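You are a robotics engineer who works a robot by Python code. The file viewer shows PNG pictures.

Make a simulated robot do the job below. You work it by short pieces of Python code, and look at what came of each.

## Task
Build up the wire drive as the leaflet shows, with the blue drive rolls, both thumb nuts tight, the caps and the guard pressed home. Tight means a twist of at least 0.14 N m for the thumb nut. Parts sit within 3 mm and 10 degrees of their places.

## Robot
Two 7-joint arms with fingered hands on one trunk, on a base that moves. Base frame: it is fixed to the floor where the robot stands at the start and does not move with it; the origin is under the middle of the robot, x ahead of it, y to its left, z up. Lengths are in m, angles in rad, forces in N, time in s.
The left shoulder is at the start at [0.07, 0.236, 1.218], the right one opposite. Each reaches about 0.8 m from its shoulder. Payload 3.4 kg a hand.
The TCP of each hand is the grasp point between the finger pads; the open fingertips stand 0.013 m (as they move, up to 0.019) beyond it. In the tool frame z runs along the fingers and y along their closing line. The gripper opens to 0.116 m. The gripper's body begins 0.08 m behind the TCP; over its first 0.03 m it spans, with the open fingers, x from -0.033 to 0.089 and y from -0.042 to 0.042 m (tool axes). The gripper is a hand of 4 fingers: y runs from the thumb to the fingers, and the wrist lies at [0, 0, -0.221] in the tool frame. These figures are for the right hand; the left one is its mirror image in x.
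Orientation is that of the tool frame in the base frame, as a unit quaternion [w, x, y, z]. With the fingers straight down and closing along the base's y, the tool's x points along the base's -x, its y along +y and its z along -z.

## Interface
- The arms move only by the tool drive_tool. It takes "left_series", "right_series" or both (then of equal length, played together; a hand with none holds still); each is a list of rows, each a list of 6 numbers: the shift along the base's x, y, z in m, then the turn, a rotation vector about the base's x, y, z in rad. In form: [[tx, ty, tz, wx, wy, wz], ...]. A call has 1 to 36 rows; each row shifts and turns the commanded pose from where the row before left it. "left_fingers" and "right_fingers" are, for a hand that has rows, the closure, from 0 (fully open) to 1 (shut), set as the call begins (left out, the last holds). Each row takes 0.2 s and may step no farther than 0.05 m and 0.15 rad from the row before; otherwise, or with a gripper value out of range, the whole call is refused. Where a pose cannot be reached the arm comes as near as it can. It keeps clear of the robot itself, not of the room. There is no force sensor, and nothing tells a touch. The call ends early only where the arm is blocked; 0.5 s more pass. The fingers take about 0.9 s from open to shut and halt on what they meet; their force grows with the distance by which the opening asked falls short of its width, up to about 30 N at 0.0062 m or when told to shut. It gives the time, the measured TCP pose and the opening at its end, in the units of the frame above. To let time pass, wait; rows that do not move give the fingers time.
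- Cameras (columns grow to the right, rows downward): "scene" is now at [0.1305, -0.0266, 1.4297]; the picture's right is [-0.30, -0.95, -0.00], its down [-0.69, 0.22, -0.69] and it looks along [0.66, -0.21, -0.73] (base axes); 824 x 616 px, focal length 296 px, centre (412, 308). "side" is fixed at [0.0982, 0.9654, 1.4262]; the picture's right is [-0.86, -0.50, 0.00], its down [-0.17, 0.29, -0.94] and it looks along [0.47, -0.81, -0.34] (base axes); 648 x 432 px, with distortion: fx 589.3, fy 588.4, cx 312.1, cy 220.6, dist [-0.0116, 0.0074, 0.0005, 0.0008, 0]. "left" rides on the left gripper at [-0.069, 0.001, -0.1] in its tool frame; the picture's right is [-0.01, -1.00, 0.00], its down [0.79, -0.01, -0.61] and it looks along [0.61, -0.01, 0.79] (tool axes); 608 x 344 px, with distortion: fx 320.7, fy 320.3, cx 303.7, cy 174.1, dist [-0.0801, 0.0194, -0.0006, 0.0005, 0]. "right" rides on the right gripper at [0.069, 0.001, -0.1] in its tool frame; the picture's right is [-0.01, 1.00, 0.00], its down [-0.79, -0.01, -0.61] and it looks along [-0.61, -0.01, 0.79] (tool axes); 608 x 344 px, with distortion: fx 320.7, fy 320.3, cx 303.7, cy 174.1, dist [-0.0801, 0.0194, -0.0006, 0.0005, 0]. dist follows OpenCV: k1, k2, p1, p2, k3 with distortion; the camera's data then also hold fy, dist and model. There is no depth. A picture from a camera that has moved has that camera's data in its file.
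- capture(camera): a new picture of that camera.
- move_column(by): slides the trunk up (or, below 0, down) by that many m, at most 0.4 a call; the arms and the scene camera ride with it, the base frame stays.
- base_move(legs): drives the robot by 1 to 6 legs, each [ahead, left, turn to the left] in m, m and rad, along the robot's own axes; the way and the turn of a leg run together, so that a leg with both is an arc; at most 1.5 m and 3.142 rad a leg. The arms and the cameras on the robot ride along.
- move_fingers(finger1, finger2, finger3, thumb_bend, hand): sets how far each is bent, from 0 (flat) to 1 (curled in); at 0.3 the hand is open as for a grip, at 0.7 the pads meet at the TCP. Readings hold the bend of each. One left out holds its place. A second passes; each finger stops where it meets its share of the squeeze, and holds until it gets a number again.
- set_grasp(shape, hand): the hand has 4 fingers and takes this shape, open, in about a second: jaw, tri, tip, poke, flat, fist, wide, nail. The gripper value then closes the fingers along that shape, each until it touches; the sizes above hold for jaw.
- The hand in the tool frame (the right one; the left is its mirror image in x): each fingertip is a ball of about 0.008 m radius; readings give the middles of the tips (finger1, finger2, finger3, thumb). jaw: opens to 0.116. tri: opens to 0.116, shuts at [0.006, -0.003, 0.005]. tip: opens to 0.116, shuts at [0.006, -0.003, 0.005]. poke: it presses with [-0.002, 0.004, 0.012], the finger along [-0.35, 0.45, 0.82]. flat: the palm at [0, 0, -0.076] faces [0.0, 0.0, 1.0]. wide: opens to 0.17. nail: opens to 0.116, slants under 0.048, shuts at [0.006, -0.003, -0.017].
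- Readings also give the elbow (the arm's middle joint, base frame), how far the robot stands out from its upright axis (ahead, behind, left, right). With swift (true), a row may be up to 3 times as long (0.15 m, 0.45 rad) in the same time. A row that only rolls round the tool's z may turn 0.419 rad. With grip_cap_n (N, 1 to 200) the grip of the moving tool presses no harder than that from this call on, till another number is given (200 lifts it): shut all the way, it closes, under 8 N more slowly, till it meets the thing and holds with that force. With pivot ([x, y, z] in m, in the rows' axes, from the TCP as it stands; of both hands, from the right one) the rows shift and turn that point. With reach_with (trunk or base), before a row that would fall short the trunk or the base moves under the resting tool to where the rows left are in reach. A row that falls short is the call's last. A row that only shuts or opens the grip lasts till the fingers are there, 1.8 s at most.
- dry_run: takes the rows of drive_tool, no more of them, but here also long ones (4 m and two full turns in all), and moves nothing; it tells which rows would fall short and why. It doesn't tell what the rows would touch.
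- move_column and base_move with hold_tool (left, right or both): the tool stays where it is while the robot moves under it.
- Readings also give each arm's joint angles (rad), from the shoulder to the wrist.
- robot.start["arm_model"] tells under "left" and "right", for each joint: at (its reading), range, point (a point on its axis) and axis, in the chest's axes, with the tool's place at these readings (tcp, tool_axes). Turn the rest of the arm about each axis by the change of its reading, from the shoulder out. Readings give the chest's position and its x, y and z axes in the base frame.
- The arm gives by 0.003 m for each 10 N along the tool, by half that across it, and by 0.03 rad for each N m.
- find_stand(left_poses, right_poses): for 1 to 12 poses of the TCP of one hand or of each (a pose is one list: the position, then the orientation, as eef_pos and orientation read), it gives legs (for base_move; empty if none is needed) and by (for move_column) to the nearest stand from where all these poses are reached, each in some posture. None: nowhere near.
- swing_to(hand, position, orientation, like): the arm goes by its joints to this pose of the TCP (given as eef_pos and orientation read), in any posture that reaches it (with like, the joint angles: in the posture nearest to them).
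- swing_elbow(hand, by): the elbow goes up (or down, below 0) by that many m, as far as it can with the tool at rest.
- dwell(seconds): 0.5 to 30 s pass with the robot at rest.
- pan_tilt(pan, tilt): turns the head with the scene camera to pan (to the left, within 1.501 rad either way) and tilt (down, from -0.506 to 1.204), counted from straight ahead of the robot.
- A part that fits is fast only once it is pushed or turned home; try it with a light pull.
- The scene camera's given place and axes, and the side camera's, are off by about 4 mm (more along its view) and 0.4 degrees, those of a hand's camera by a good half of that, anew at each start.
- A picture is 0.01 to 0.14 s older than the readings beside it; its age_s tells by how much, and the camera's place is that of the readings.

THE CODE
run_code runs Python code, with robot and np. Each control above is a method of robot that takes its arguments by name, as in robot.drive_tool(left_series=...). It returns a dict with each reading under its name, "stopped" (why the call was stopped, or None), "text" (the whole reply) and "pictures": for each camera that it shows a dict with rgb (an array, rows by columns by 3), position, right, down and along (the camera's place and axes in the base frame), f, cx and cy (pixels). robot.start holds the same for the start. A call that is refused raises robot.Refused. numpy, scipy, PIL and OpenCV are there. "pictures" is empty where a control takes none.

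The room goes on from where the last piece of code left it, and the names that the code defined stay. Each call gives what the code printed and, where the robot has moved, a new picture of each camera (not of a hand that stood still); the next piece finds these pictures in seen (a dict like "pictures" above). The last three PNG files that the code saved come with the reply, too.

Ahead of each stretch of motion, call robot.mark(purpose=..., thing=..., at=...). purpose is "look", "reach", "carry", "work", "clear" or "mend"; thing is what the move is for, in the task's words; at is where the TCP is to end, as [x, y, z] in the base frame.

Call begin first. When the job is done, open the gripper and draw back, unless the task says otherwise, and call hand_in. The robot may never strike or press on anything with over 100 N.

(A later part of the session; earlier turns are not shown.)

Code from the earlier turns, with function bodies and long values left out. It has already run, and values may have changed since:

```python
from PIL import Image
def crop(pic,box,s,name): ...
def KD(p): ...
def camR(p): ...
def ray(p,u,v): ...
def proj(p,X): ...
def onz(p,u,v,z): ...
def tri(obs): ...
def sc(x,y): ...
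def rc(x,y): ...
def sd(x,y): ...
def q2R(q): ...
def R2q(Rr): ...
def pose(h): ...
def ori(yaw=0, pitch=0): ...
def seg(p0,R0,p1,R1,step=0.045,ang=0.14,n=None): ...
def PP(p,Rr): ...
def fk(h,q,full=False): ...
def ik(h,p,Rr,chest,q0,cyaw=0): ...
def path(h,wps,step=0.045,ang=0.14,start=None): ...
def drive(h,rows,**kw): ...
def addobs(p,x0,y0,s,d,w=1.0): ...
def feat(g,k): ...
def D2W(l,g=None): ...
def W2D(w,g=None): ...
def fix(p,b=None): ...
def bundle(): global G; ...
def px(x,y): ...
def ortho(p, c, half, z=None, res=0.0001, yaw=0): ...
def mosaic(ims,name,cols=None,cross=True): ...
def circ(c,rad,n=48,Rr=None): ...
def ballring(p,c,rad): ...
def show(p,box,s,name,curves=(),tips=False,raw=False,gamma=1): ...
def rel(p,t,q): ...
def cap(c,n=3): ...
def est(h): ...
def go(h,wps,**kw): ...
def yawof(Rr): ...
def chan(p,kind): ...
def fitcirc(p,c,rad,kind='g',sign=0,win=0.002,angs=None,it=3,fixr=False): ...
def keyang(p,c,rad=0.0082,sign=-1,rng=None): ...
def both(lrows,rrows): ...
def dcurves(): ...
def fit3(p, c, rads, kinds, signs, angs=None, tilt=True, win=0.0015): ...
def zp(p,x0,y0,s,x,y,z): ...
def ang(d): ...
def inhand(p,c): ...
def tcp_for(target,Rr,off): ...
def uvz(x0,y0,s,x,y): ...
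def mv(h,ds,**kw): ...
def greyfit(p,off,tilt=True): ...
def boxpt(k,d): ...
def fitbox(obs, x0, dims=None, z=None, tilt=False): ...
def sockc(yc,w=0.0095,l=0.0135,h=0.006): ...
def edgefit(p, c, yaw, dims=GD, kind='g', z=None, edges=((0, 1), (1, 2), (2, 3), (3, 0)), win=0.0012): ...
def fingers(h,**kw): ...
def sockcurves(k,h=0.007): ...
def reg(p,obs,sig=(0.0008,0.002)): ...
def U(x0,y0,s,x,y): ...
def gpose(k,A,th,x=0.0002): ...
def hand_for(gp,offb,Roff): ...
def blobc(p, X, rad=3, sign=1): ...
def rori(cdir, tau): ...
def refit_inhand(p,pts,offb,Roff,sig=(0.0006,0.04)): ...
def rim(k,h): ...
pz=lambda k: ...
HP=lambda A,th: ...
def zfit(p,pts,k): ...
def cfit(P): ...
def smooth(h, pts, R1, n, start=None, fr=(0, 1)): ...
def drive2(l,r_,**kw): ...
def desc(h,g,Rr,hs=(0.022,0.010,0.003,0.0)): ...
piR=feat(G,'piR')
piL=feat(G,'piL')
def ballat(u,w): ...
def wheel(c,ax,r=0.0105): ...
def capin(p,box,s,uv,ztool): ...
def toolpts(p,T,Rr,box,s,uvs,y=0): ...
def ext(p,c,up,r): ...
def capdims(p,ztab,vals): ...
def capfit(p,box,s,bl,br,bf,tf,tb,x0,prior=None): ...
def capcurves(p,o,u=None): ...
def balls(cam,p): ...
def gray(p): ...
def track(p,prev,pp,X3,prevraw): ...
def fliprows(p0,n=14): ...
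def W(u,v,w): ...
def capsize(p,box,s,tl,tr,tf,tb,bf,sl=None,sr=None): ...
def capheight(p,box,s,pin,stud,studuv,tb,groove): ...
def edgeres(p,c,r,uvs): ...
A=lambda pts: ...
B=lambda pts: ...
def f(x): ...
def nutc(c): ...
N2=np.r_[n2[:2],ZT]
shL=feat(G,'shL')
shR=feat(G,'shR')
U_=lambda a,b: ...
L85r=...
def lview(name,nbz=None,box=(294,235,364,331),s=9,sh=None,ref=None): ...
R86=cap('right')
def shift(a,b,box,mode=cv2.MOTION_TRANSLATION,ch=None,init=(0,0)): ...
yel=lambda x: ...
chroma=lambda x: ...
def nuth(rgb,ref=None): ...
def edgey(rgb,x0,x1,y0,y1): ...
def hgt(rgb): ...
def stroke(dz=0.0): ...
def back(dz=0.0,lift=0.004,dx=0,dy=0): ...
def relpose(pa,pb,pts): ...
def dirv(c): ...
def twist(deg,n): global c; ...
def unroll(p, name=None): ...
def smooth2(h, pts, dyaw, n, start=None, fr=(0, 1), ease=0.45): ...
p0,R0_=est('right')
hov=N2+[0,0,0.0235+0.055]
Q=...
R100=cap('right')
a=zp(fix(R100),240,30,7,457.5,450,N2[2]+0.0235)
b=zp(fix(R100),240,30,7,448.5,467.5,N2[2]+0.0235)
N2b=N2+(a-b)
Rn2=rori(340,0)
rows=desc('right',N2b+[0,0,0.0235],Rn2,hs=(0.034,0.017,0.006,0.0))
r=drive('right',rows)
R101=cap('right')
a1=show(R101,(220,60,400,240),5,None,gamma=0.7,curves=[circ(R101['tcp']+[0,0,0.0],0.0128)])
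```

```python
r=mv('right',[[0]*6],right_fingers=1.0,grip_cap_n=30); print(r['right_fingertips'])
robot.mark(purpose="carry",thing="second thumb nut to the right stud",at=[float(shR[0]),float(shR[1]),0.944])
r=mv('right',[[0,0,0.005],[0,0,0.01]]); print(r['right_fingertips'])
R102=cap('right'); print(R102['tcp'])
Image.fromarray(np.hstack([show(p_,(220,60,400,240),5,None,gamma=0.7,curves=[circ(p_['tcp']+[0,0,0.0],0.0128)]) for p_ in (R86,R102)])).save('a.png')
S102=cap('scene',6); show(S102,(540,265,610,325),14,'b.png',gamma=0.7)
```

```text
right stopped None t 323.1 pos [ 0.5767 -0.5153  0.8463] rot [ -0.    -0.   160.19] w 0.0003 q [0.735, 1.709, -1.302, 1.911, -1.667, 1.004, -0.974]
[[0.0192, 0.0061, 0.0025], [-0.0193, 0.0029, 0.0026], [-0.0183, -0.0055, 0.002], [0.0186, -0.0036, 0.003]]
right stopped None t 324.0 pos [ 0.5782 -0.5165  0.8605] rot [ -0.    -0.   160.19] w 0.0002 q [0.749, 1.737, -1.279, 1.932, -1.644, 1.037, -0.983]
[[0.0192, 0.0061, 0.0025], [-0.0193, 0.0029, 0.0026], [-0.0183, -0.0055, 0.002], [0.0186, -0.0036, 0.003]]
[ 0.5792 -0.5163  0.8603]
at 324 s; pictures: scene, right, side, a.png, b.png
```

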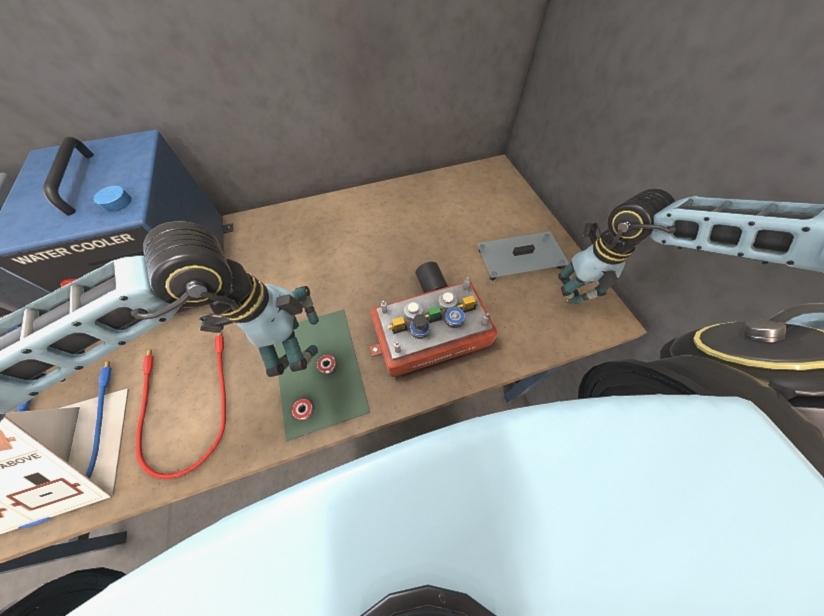

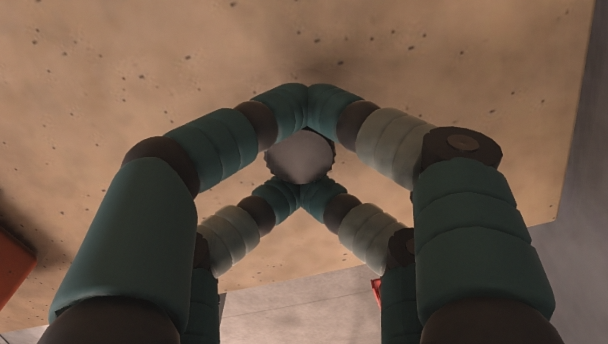

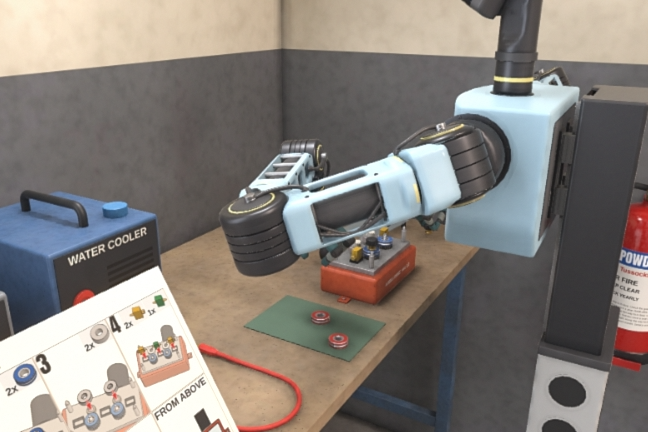

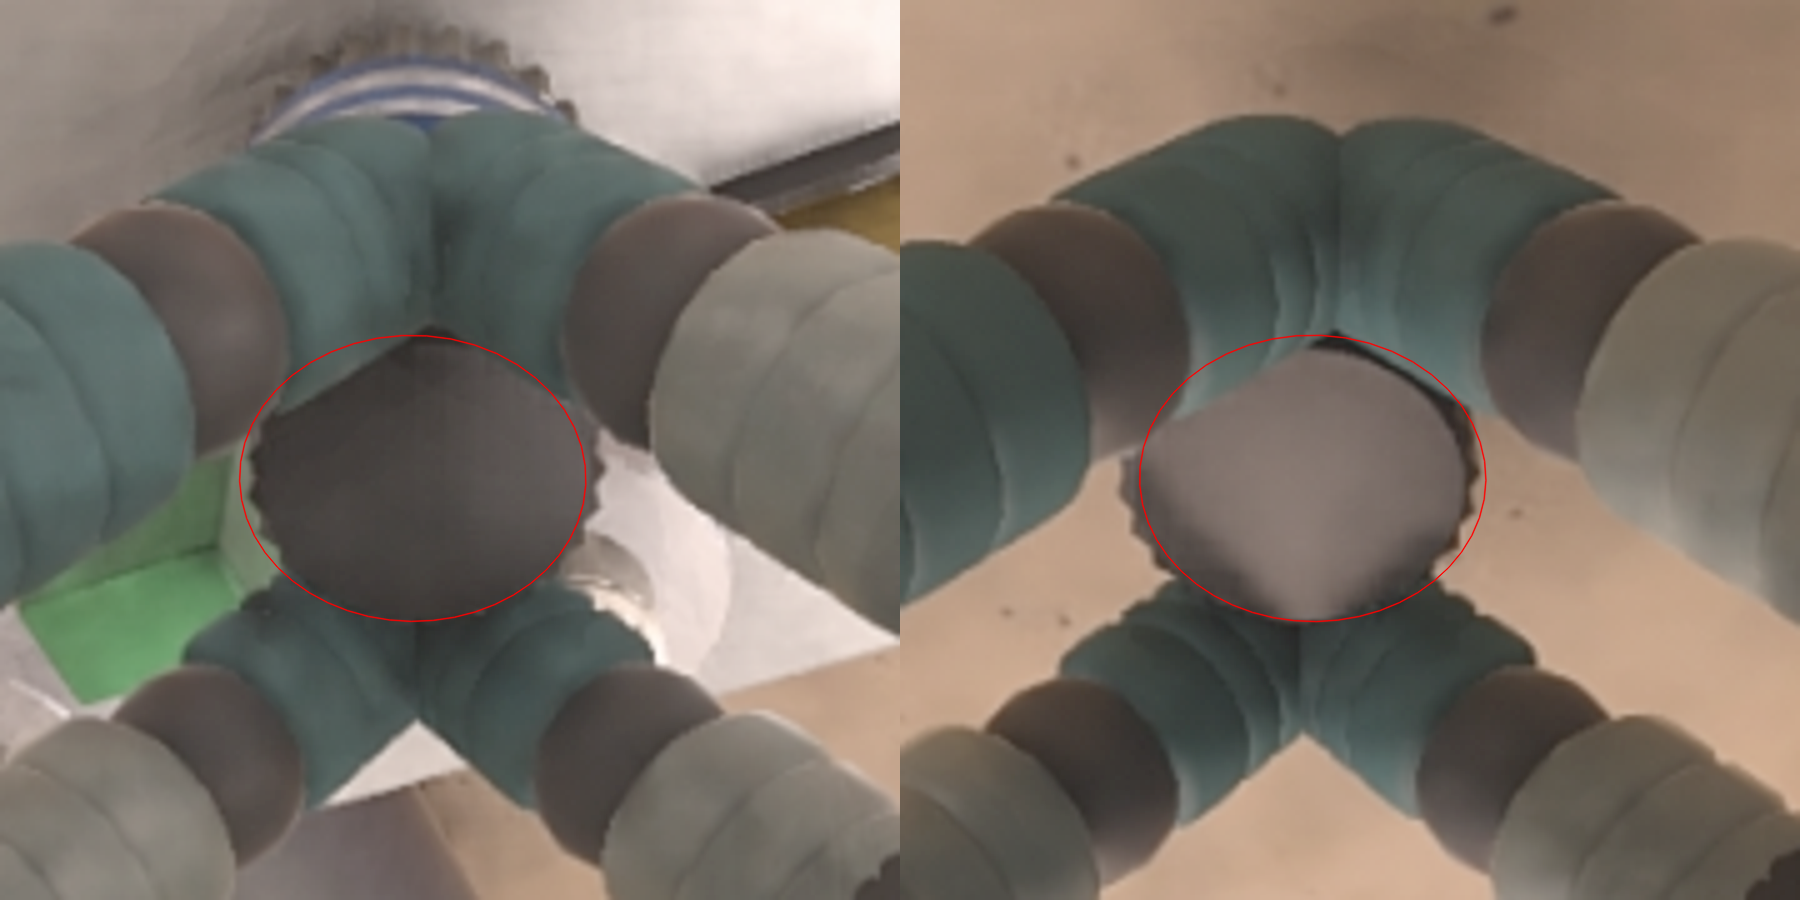

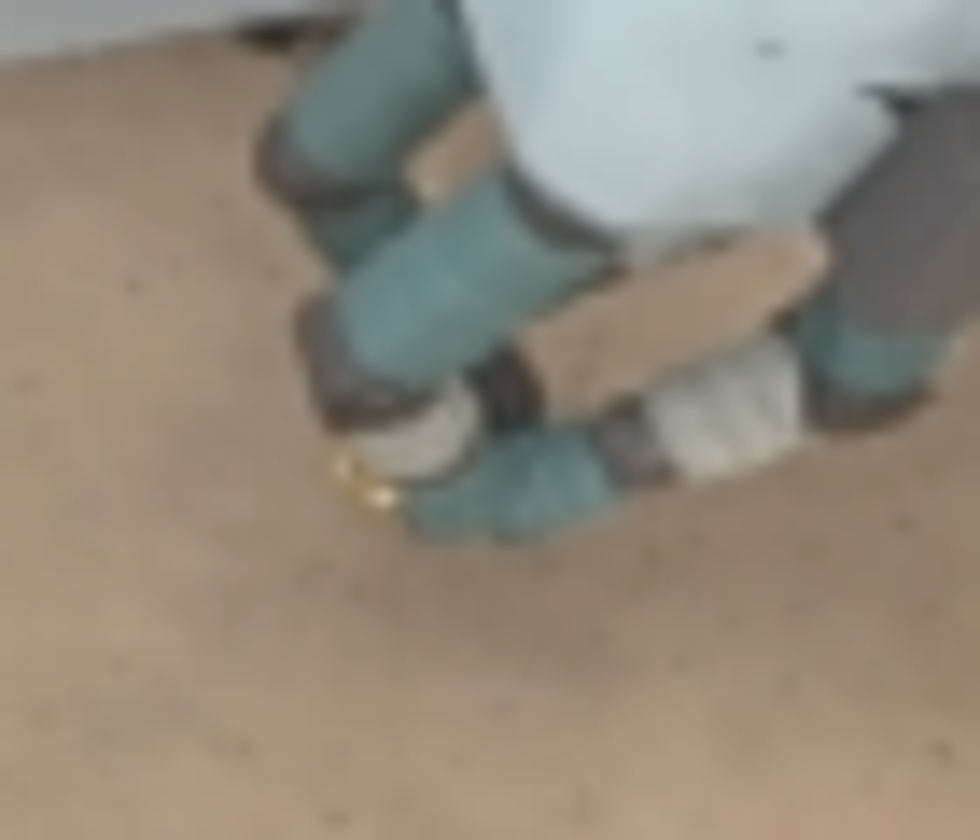

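```python
offN2=np.array([0.0,-0.0010,0.0236])
Rs=rori(140,0)
tg=np.r_[shR[:2],0.9279+0.010]-Rs.apply(offN2); print(tg)
p0,_=est('right')
rows,Q=smooth2('right',[[0.579,-0.505,0.895],[0.582,-0.42,0.965],[0.587,-0.29,0.993],[tg[0],tg[1]-0.008,0.978],tg],160,21,fr=(1/21,20/21))
print(np.round(Q,3))
t=robot.dry_run(right_series=rows)['text']; print(t[:400])
if t.startswith('every row'):
    r=drive('right',rows); print(r["right joints allow a turn about the tool's z of"])
    R103=cap('right'); print(R103['tcp'])
    show(R103,(130,0,480,240),3.5,'a.png',gamma=0.7,curves=[circ(np.r_[shR[:2],0.9145],0.019)])
    q,im=lview('b.png',nbz=0.9379,sh=shR,box=(296,260,376,344),s=11); L103=q
```

```text
[ 0.5901 -0.2251  0.9615]
right max step 0.021481036929458814 0.14697509490478577
[[ 0.579 -0.516  0.86 ]
 [ 0.579 -0.514  0.87 ]
 [ 0.579 -0.51   0.882]
 [ 0.579 -0.505  0.895]
 [ 0.579 -0.498  0.908]
 [ 0.579 -0.487  0.921]
 [ 0.58  -0.474  0.933]
 [ 0.581 -0.457  0.945]
 [ 0.581 -0.439  0.956]
 [ 0.582 -0.42   0.965]
 [ 0.583 -0.4    0.973]
 [ 0.583 -0.381  0.98 ]
 [ 0.584 -0.361  0.985]
 [ 0.585 -0.341  0.989]
 [ 0.585 -0.32   0.991]
 [ 0.586 -0.3    0.993]
 [ 0.588 -0.28   0.993]
 [ 0.589 -0.261  0.992]
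 [ 0.59  -0.246  0.988]
 [ 0.59  -0.236  0.981]
 [ 0.59  -0.229  0.971]
 [ 0.59  -0.225  0.961]]
every row is in reach
right fingertips at the last pose, as now bent (base frame): [[0.578, -0.207, 0.958], [0.605, -0.234, 0.958], [0.599, -0.241, 0.959], [0.572, -0.214, 0.958]]
right stopped None t 328.8 pos [ 0.5883 -0.2233  0.9615] rot [  0.35   0.   -39.99] w 0.0002 q [1.023, 1.068, -1.147, 2.375, -1.798, 1.7, -2.772]
[5.76, -0.175]
[ 0.5879 -0.224   0.9617]
at 329 s; pictures: scene, right, side, a.png, b.png
```

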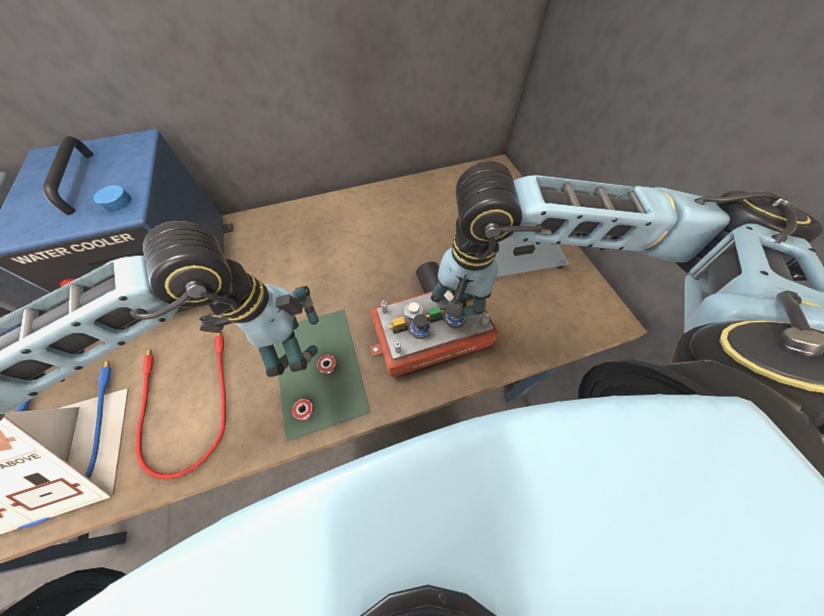

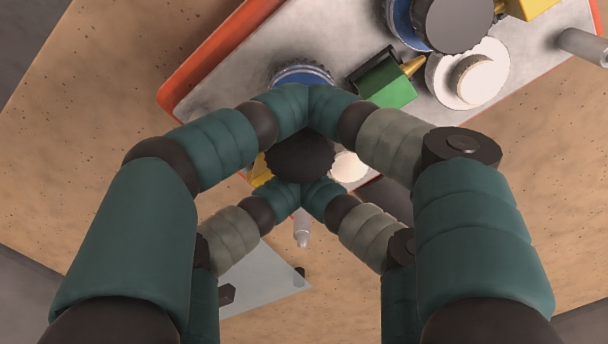

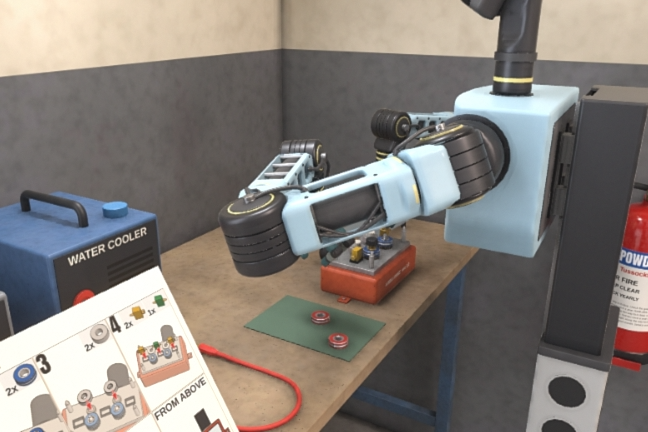

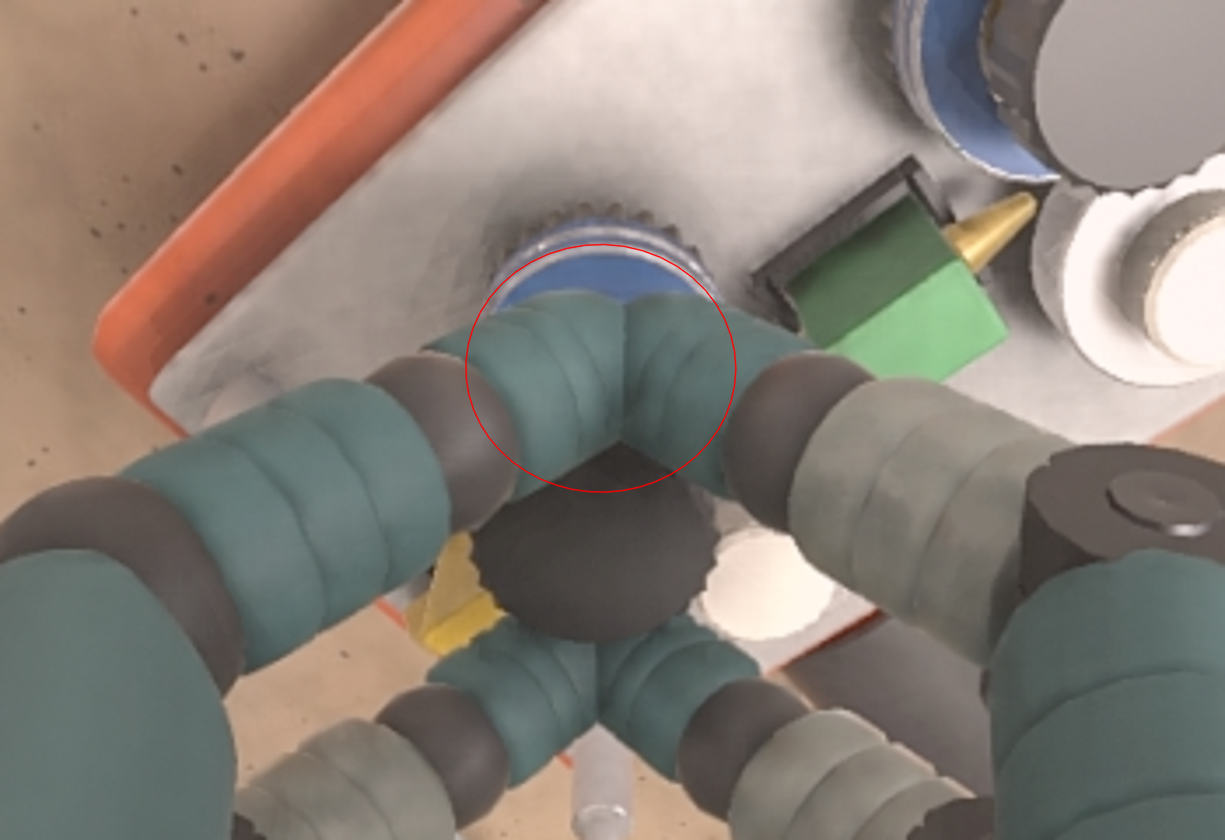

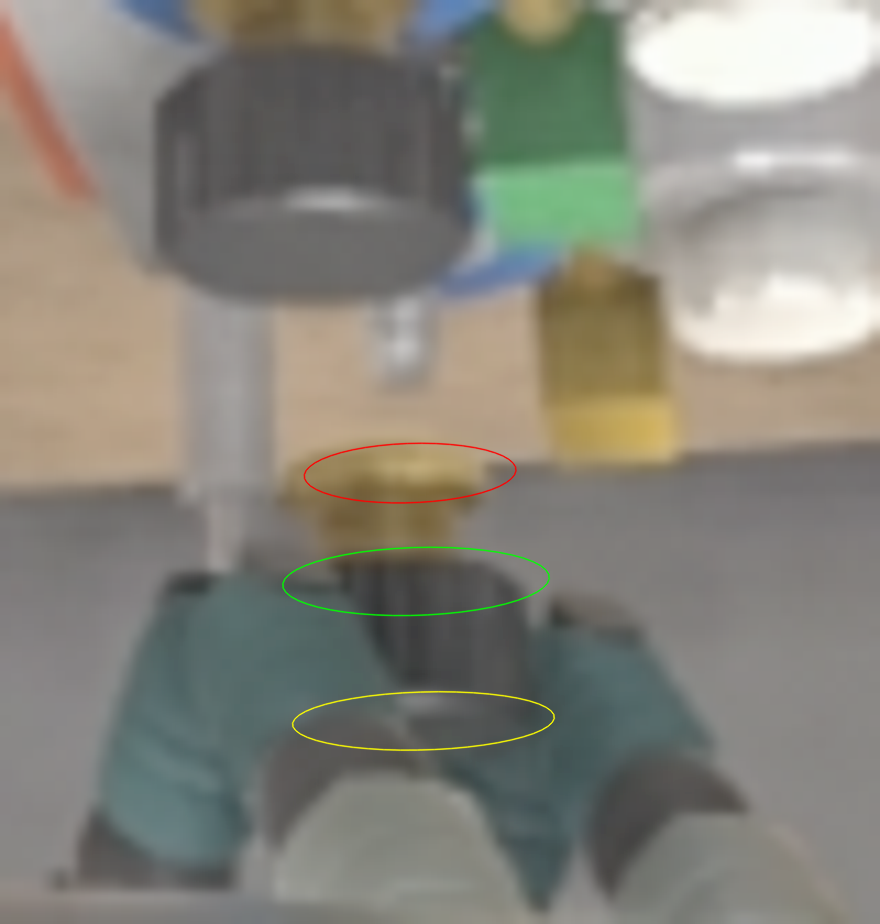

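```python
f=fix(R103)
for k in ['poFR','poFL','piL','piR','shR','shL','cNR']: print(k,feat(G,k),proj(f,feat(G,k))[0])
print(proj(fix(L85r),shR),proj(fix(L85r),feat(G,'poNR')))
cur=[circ(np.r_[shR[:2],0.9145],0.0188),circ(np.r_[shL[:2],0.9395],0.0122),circ(np.r_[piL[:2],0.9255],0.010),circ(np.r_[piR[:2],0.9255],0.010),circ(np.r_[feat(G,'poFR')[:2],0.926],0.005),circ(np.r_[piL[:2],0.9145],0.0188),circ(feat(G,'poFR'),0.002)]
show(R103,(250,0,530,260),5,'a.png',gamma=0.9,curves=cur)
show(L103,(296,270,366,334),14,'b.png',gamma=0.8,curves=[circ(shR,0.003),circ(shR-[0,0,0.002],0.004),circ(feat(G,'poNR'),0.002),circ(np.r_[shL[:2],0.9395],0.0125),circ(np.r_[0.5873,-0.2248,0.9381],0.0105),circ(np.r_[0.5873,-0.2248,0.9486],0.013)])
```

```text
poFR [ 0.6513 -0.2788  0.9336] [301.2465 245.9406]
poFL [ 0.6539 -0.1024  0.9336] [627.3001  62.9495]
piL [ 0.6282 -0.1539  0.9224] [477.4823  81.5037]
piR [ 0.6271 -0.2265  0.9224] [346.7387 164.2757]
shR [ 0.5895 -0.2259  0.9279] [301.1008 119.8644]
shL [ 0.5905 -0.1534  0.9279] [446.3693  13.6116]
cNR [ 0.5509 -0.2905  0.8944] [172.0272 112.7978]
[[332.2821 293.4441]] [[316.702  311.7957]]
at 329 s; pictures: a.png, b.png
```

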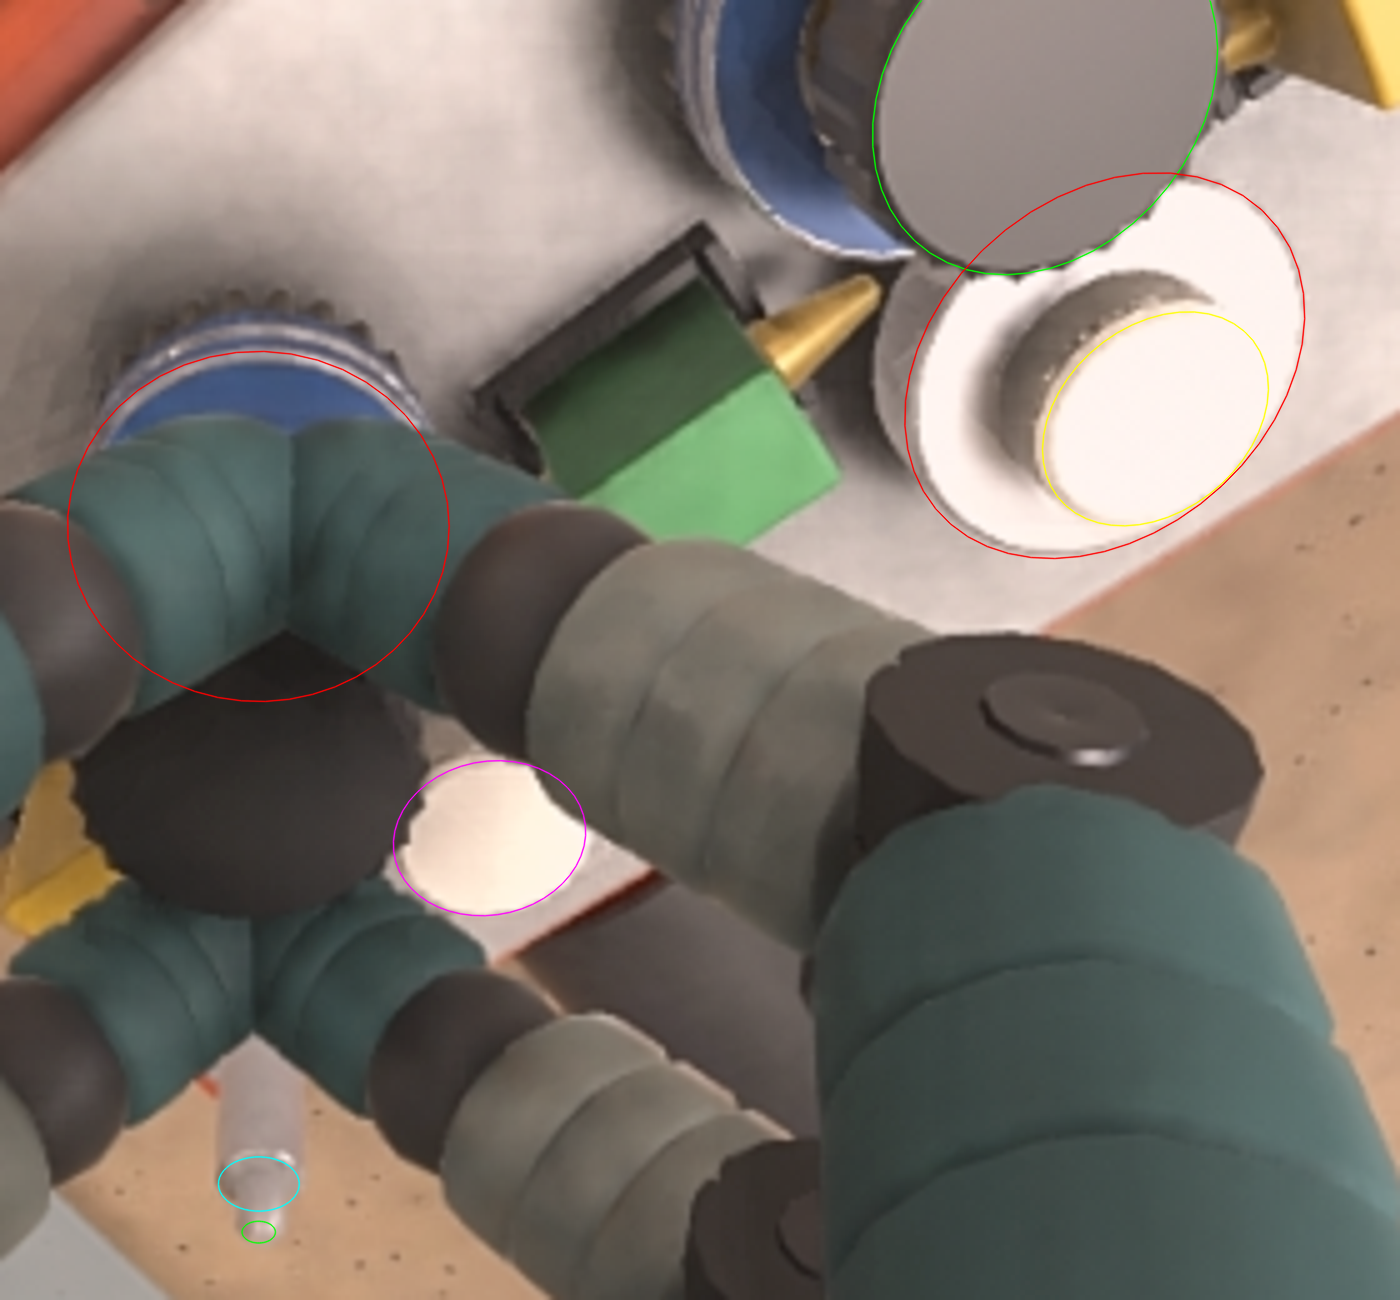

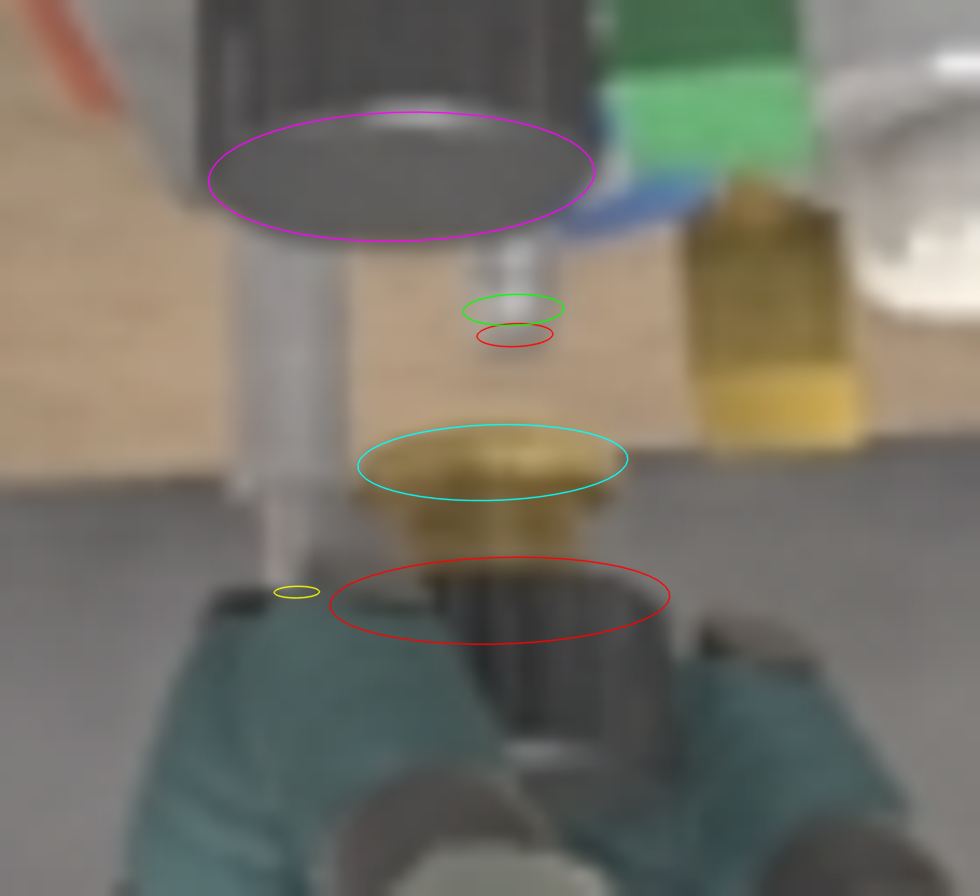

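```python
r=mv('right',[[0.0016,-0.0007,-0.003],[0.0008,-0.0004,-0.004]])
R104=cap('right'); print(R104['tcp'],R104['tcp']+R104['R'].apply(offN2),shR)
cur=[circ(np.r_[shR[:2],0.9145],0.0188),circ(np.r_[shL[:2],0.9395],0.0122),circ(np.r_[piL[:2],0.9255],0.010),circ(np.r_[piR[:2],0.9255],0.010),circ(np.r_[feat(G,'poFR')[:2],0.926],0.005),circ(np.r_[piL[:2],0.9145],0.0188),circ(feat(G,'poFR'),0.002)]
show(R104,(250,0,530,270),5,'a.png',gamma=0.9,curves=cur)
q,im=lview('b.png',nbz=0.9311,sh=shR,box=(296,270,366,334),s=14); L104=q
```

```text
right stopped None t 329.6 pos [ 0.5909 -0.2247  0.955 ] rot [  0.47   0.   -40.13] w 0.0002 q [1.012, 1.068, -1.155, 2.361, -1.815, 1.688, -2.784]
[ 0.5916 -0.2252  0.9548] [ 0.591  -0.2257  0.9312] [ 0.5895 -0.2259  0.9279]
at 330 s; pictures: scene, right, side, a.png, b.png
```

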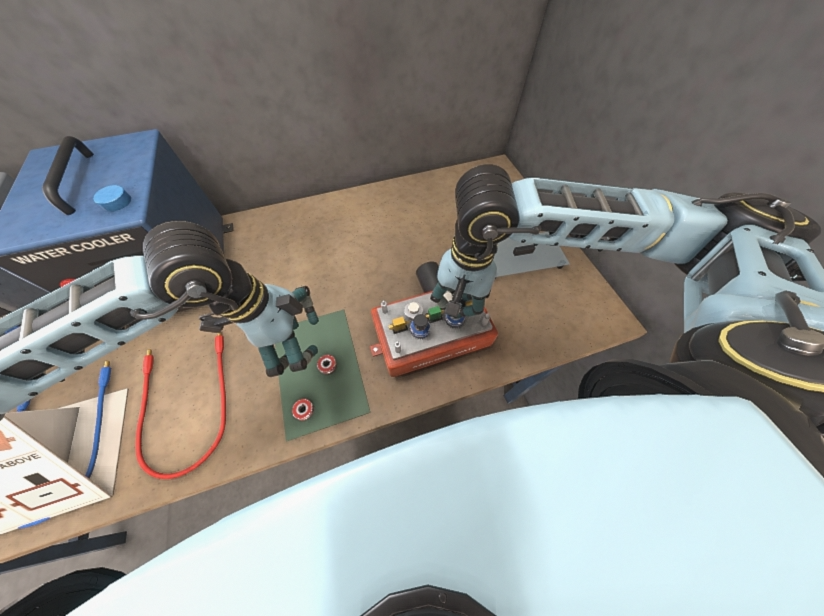

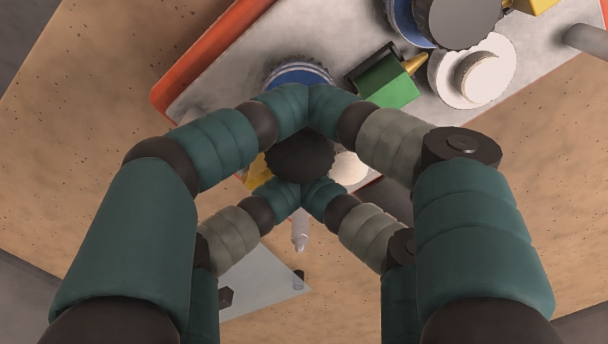

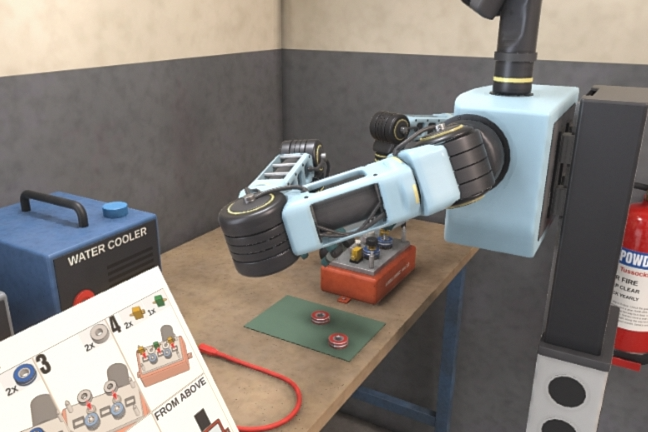

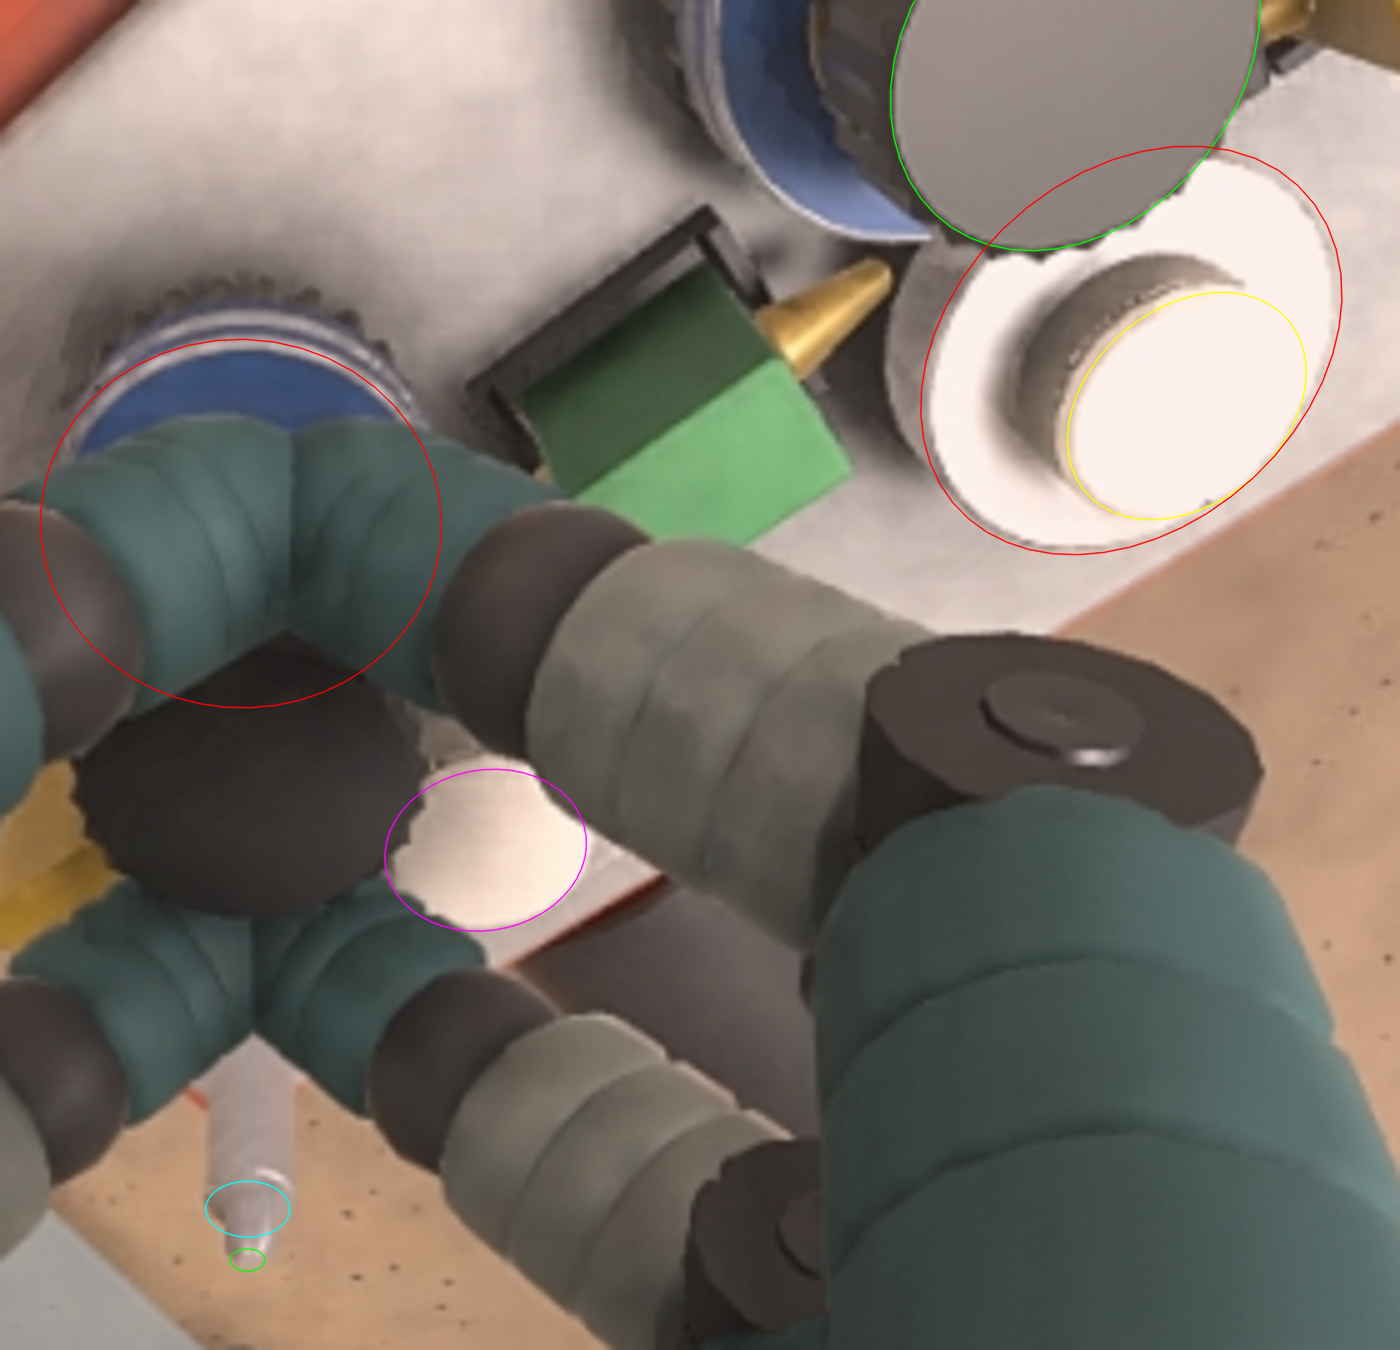

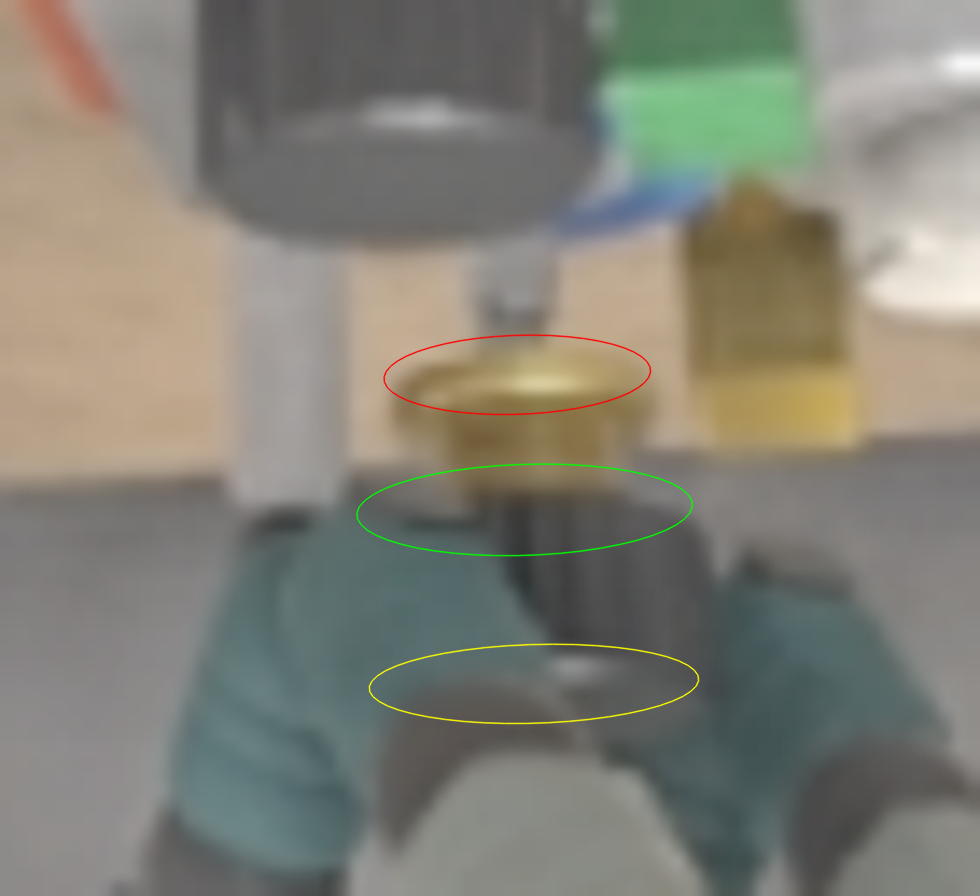

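```python
r=mv('right',[[-0.0006,-0.0002,-0.002],[0,0,-0.002],[0,0,-0.0025],[0,0,-0.0025],[0,0,-0.002],[0,0,-0.0015]]); print(r['right_fingertips'])
R105=cap('right'); print(R105['tcp'])
Image.fromarray(np.hstack([show(p_,(220,40,400,220),5,None,gamma=0.6,curves=[circ(p_['tcp']+[0,0,0.0],0.0128),circ(np.r_[shR[:2],0.9145],0.0188)]) for p_ in (R104,R105)])).save('a.png')
q,im=lview('b.png',nbz=0.9208,sh=shR,box=(296,270,366,334),s=14); L105=q
```

```text
right stopped None t 331.0 pos [ 0.5899 -0.2248  0.9436] rot [  0.47  -0.12 -40.13] w 0.0003 q [0.99, 1.068, -1.176, 2.356, -1.854, 1.662, -2.789]
[[0.0192, 0.0061, 0.0025], [-0.0193, 0.0029, 0.0026], [-0.0183, -0.0055, 0.002], [0.0186, -0.0036, 0.003]]
[ 0.5899 -0.2247  0.9436]
at 331 s; pictures: scene, right, side, a.png, b.png
```

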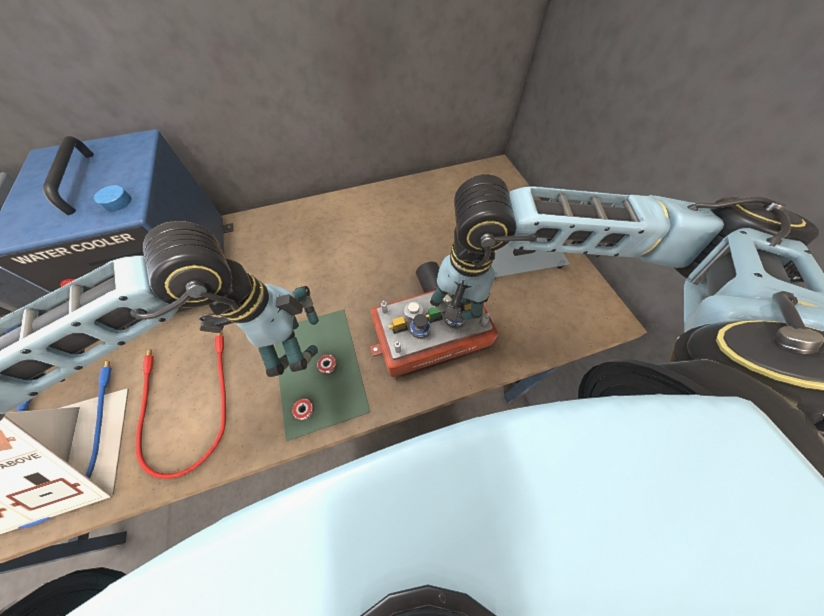

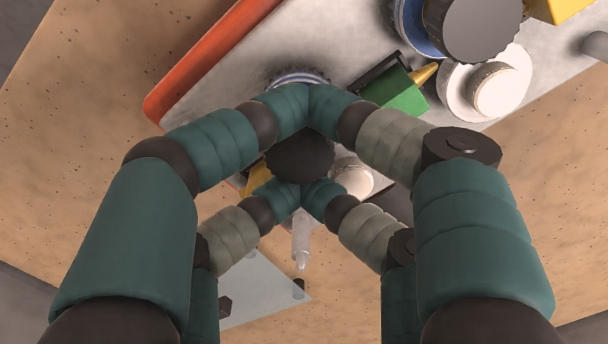

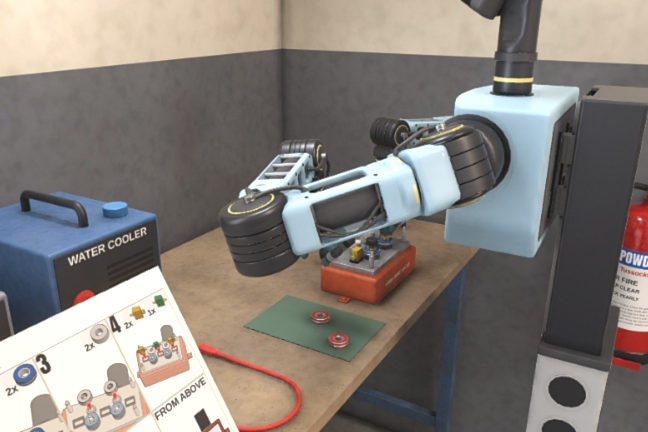

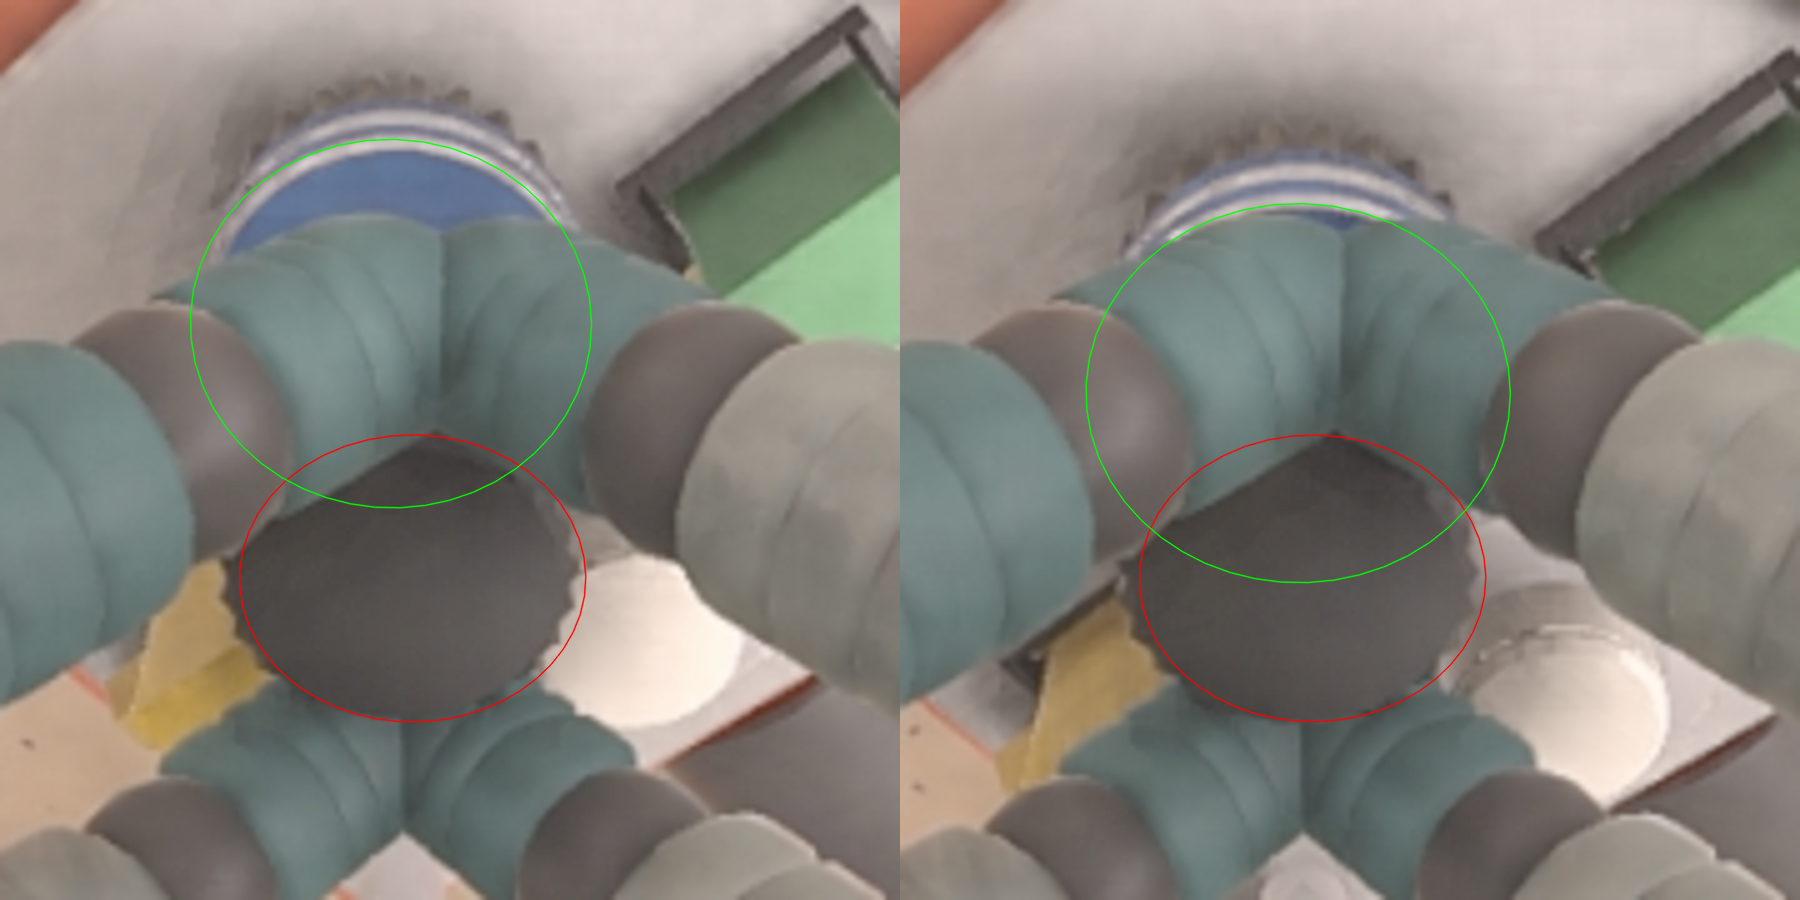

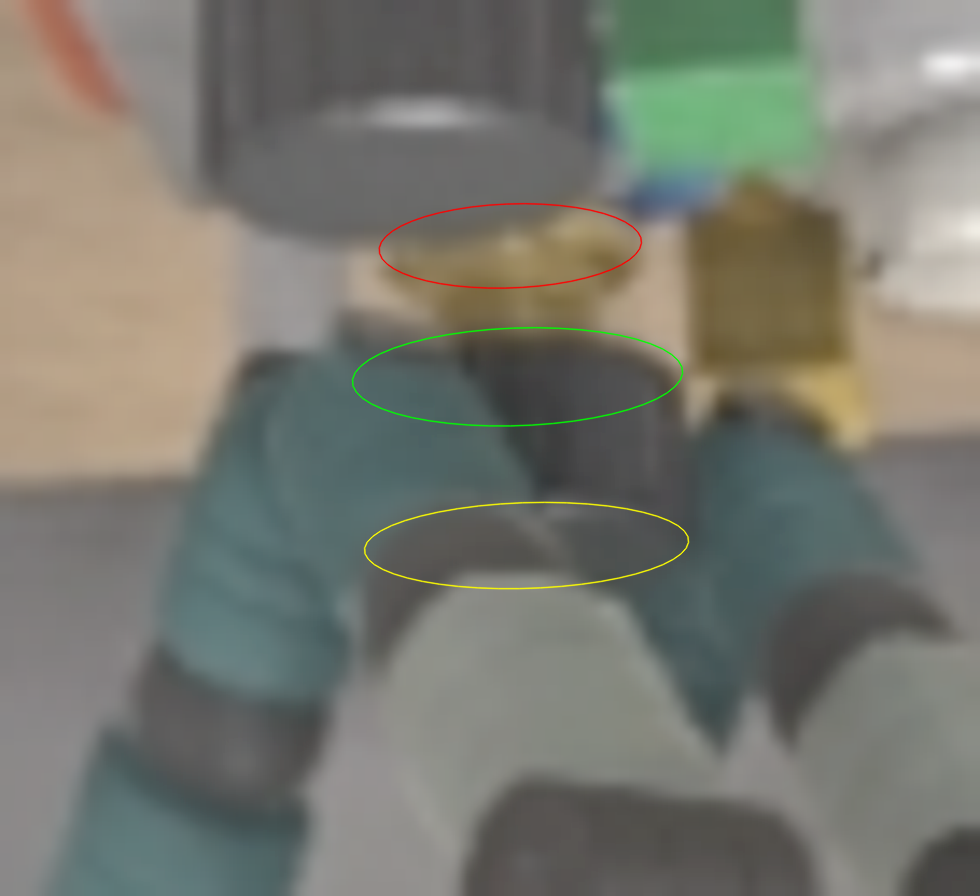

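```python
robot.mark(purpose="work",thing="second thumb nut: screw it on clockwise",at=[0.5895,-0.2257,0.941])
r=mv('right',[[-0.0004,-0.0007,-0.0008,0,0,-0.14]]+[[0,0,0,0,0,-0.325]]*8+[[0,0,-0.0005,0,0,-0.14]]+[[0,0,0,0,0,-0.34]]*8)
print(r['right_fingertips'], r["right joints allow a turn about the tool's z of"])
R106=cap('right'); print(R106['tcp'])
show(R106,(220,40,400,220),5,'a.png',gamma=0.6,curves=[circ(R106['tcp']+[0,0,0.0],0.0128),circ(np.r_[shR[:2],0.9145],0.0188)])
q,im=lview('b.png',nbz=0.9208,sh=shR,box=(296,270,366,334),s=14); L106=q
```

```text
right stopped None t 335.2 pos [ 0.589  -0.2263  0.9419] rot [ 0.11 -0.11 -1.26] w 0.0003 q [0.681, 0.97, -0.86, 2.354, -1.96, 1.826, 2.756]
[[0.019, 0.0068, 0.0033], [-0.0193, 0.0029, 0.0026], [-0.0183, -0.0055, 0.002], [0.0186, -0.0036, 0.003]] [0.349, -5.76]
[ 0.5894 -0.2264  0.9417]
at 335 s; pictures: scene, right, side, a.png, b.png
```

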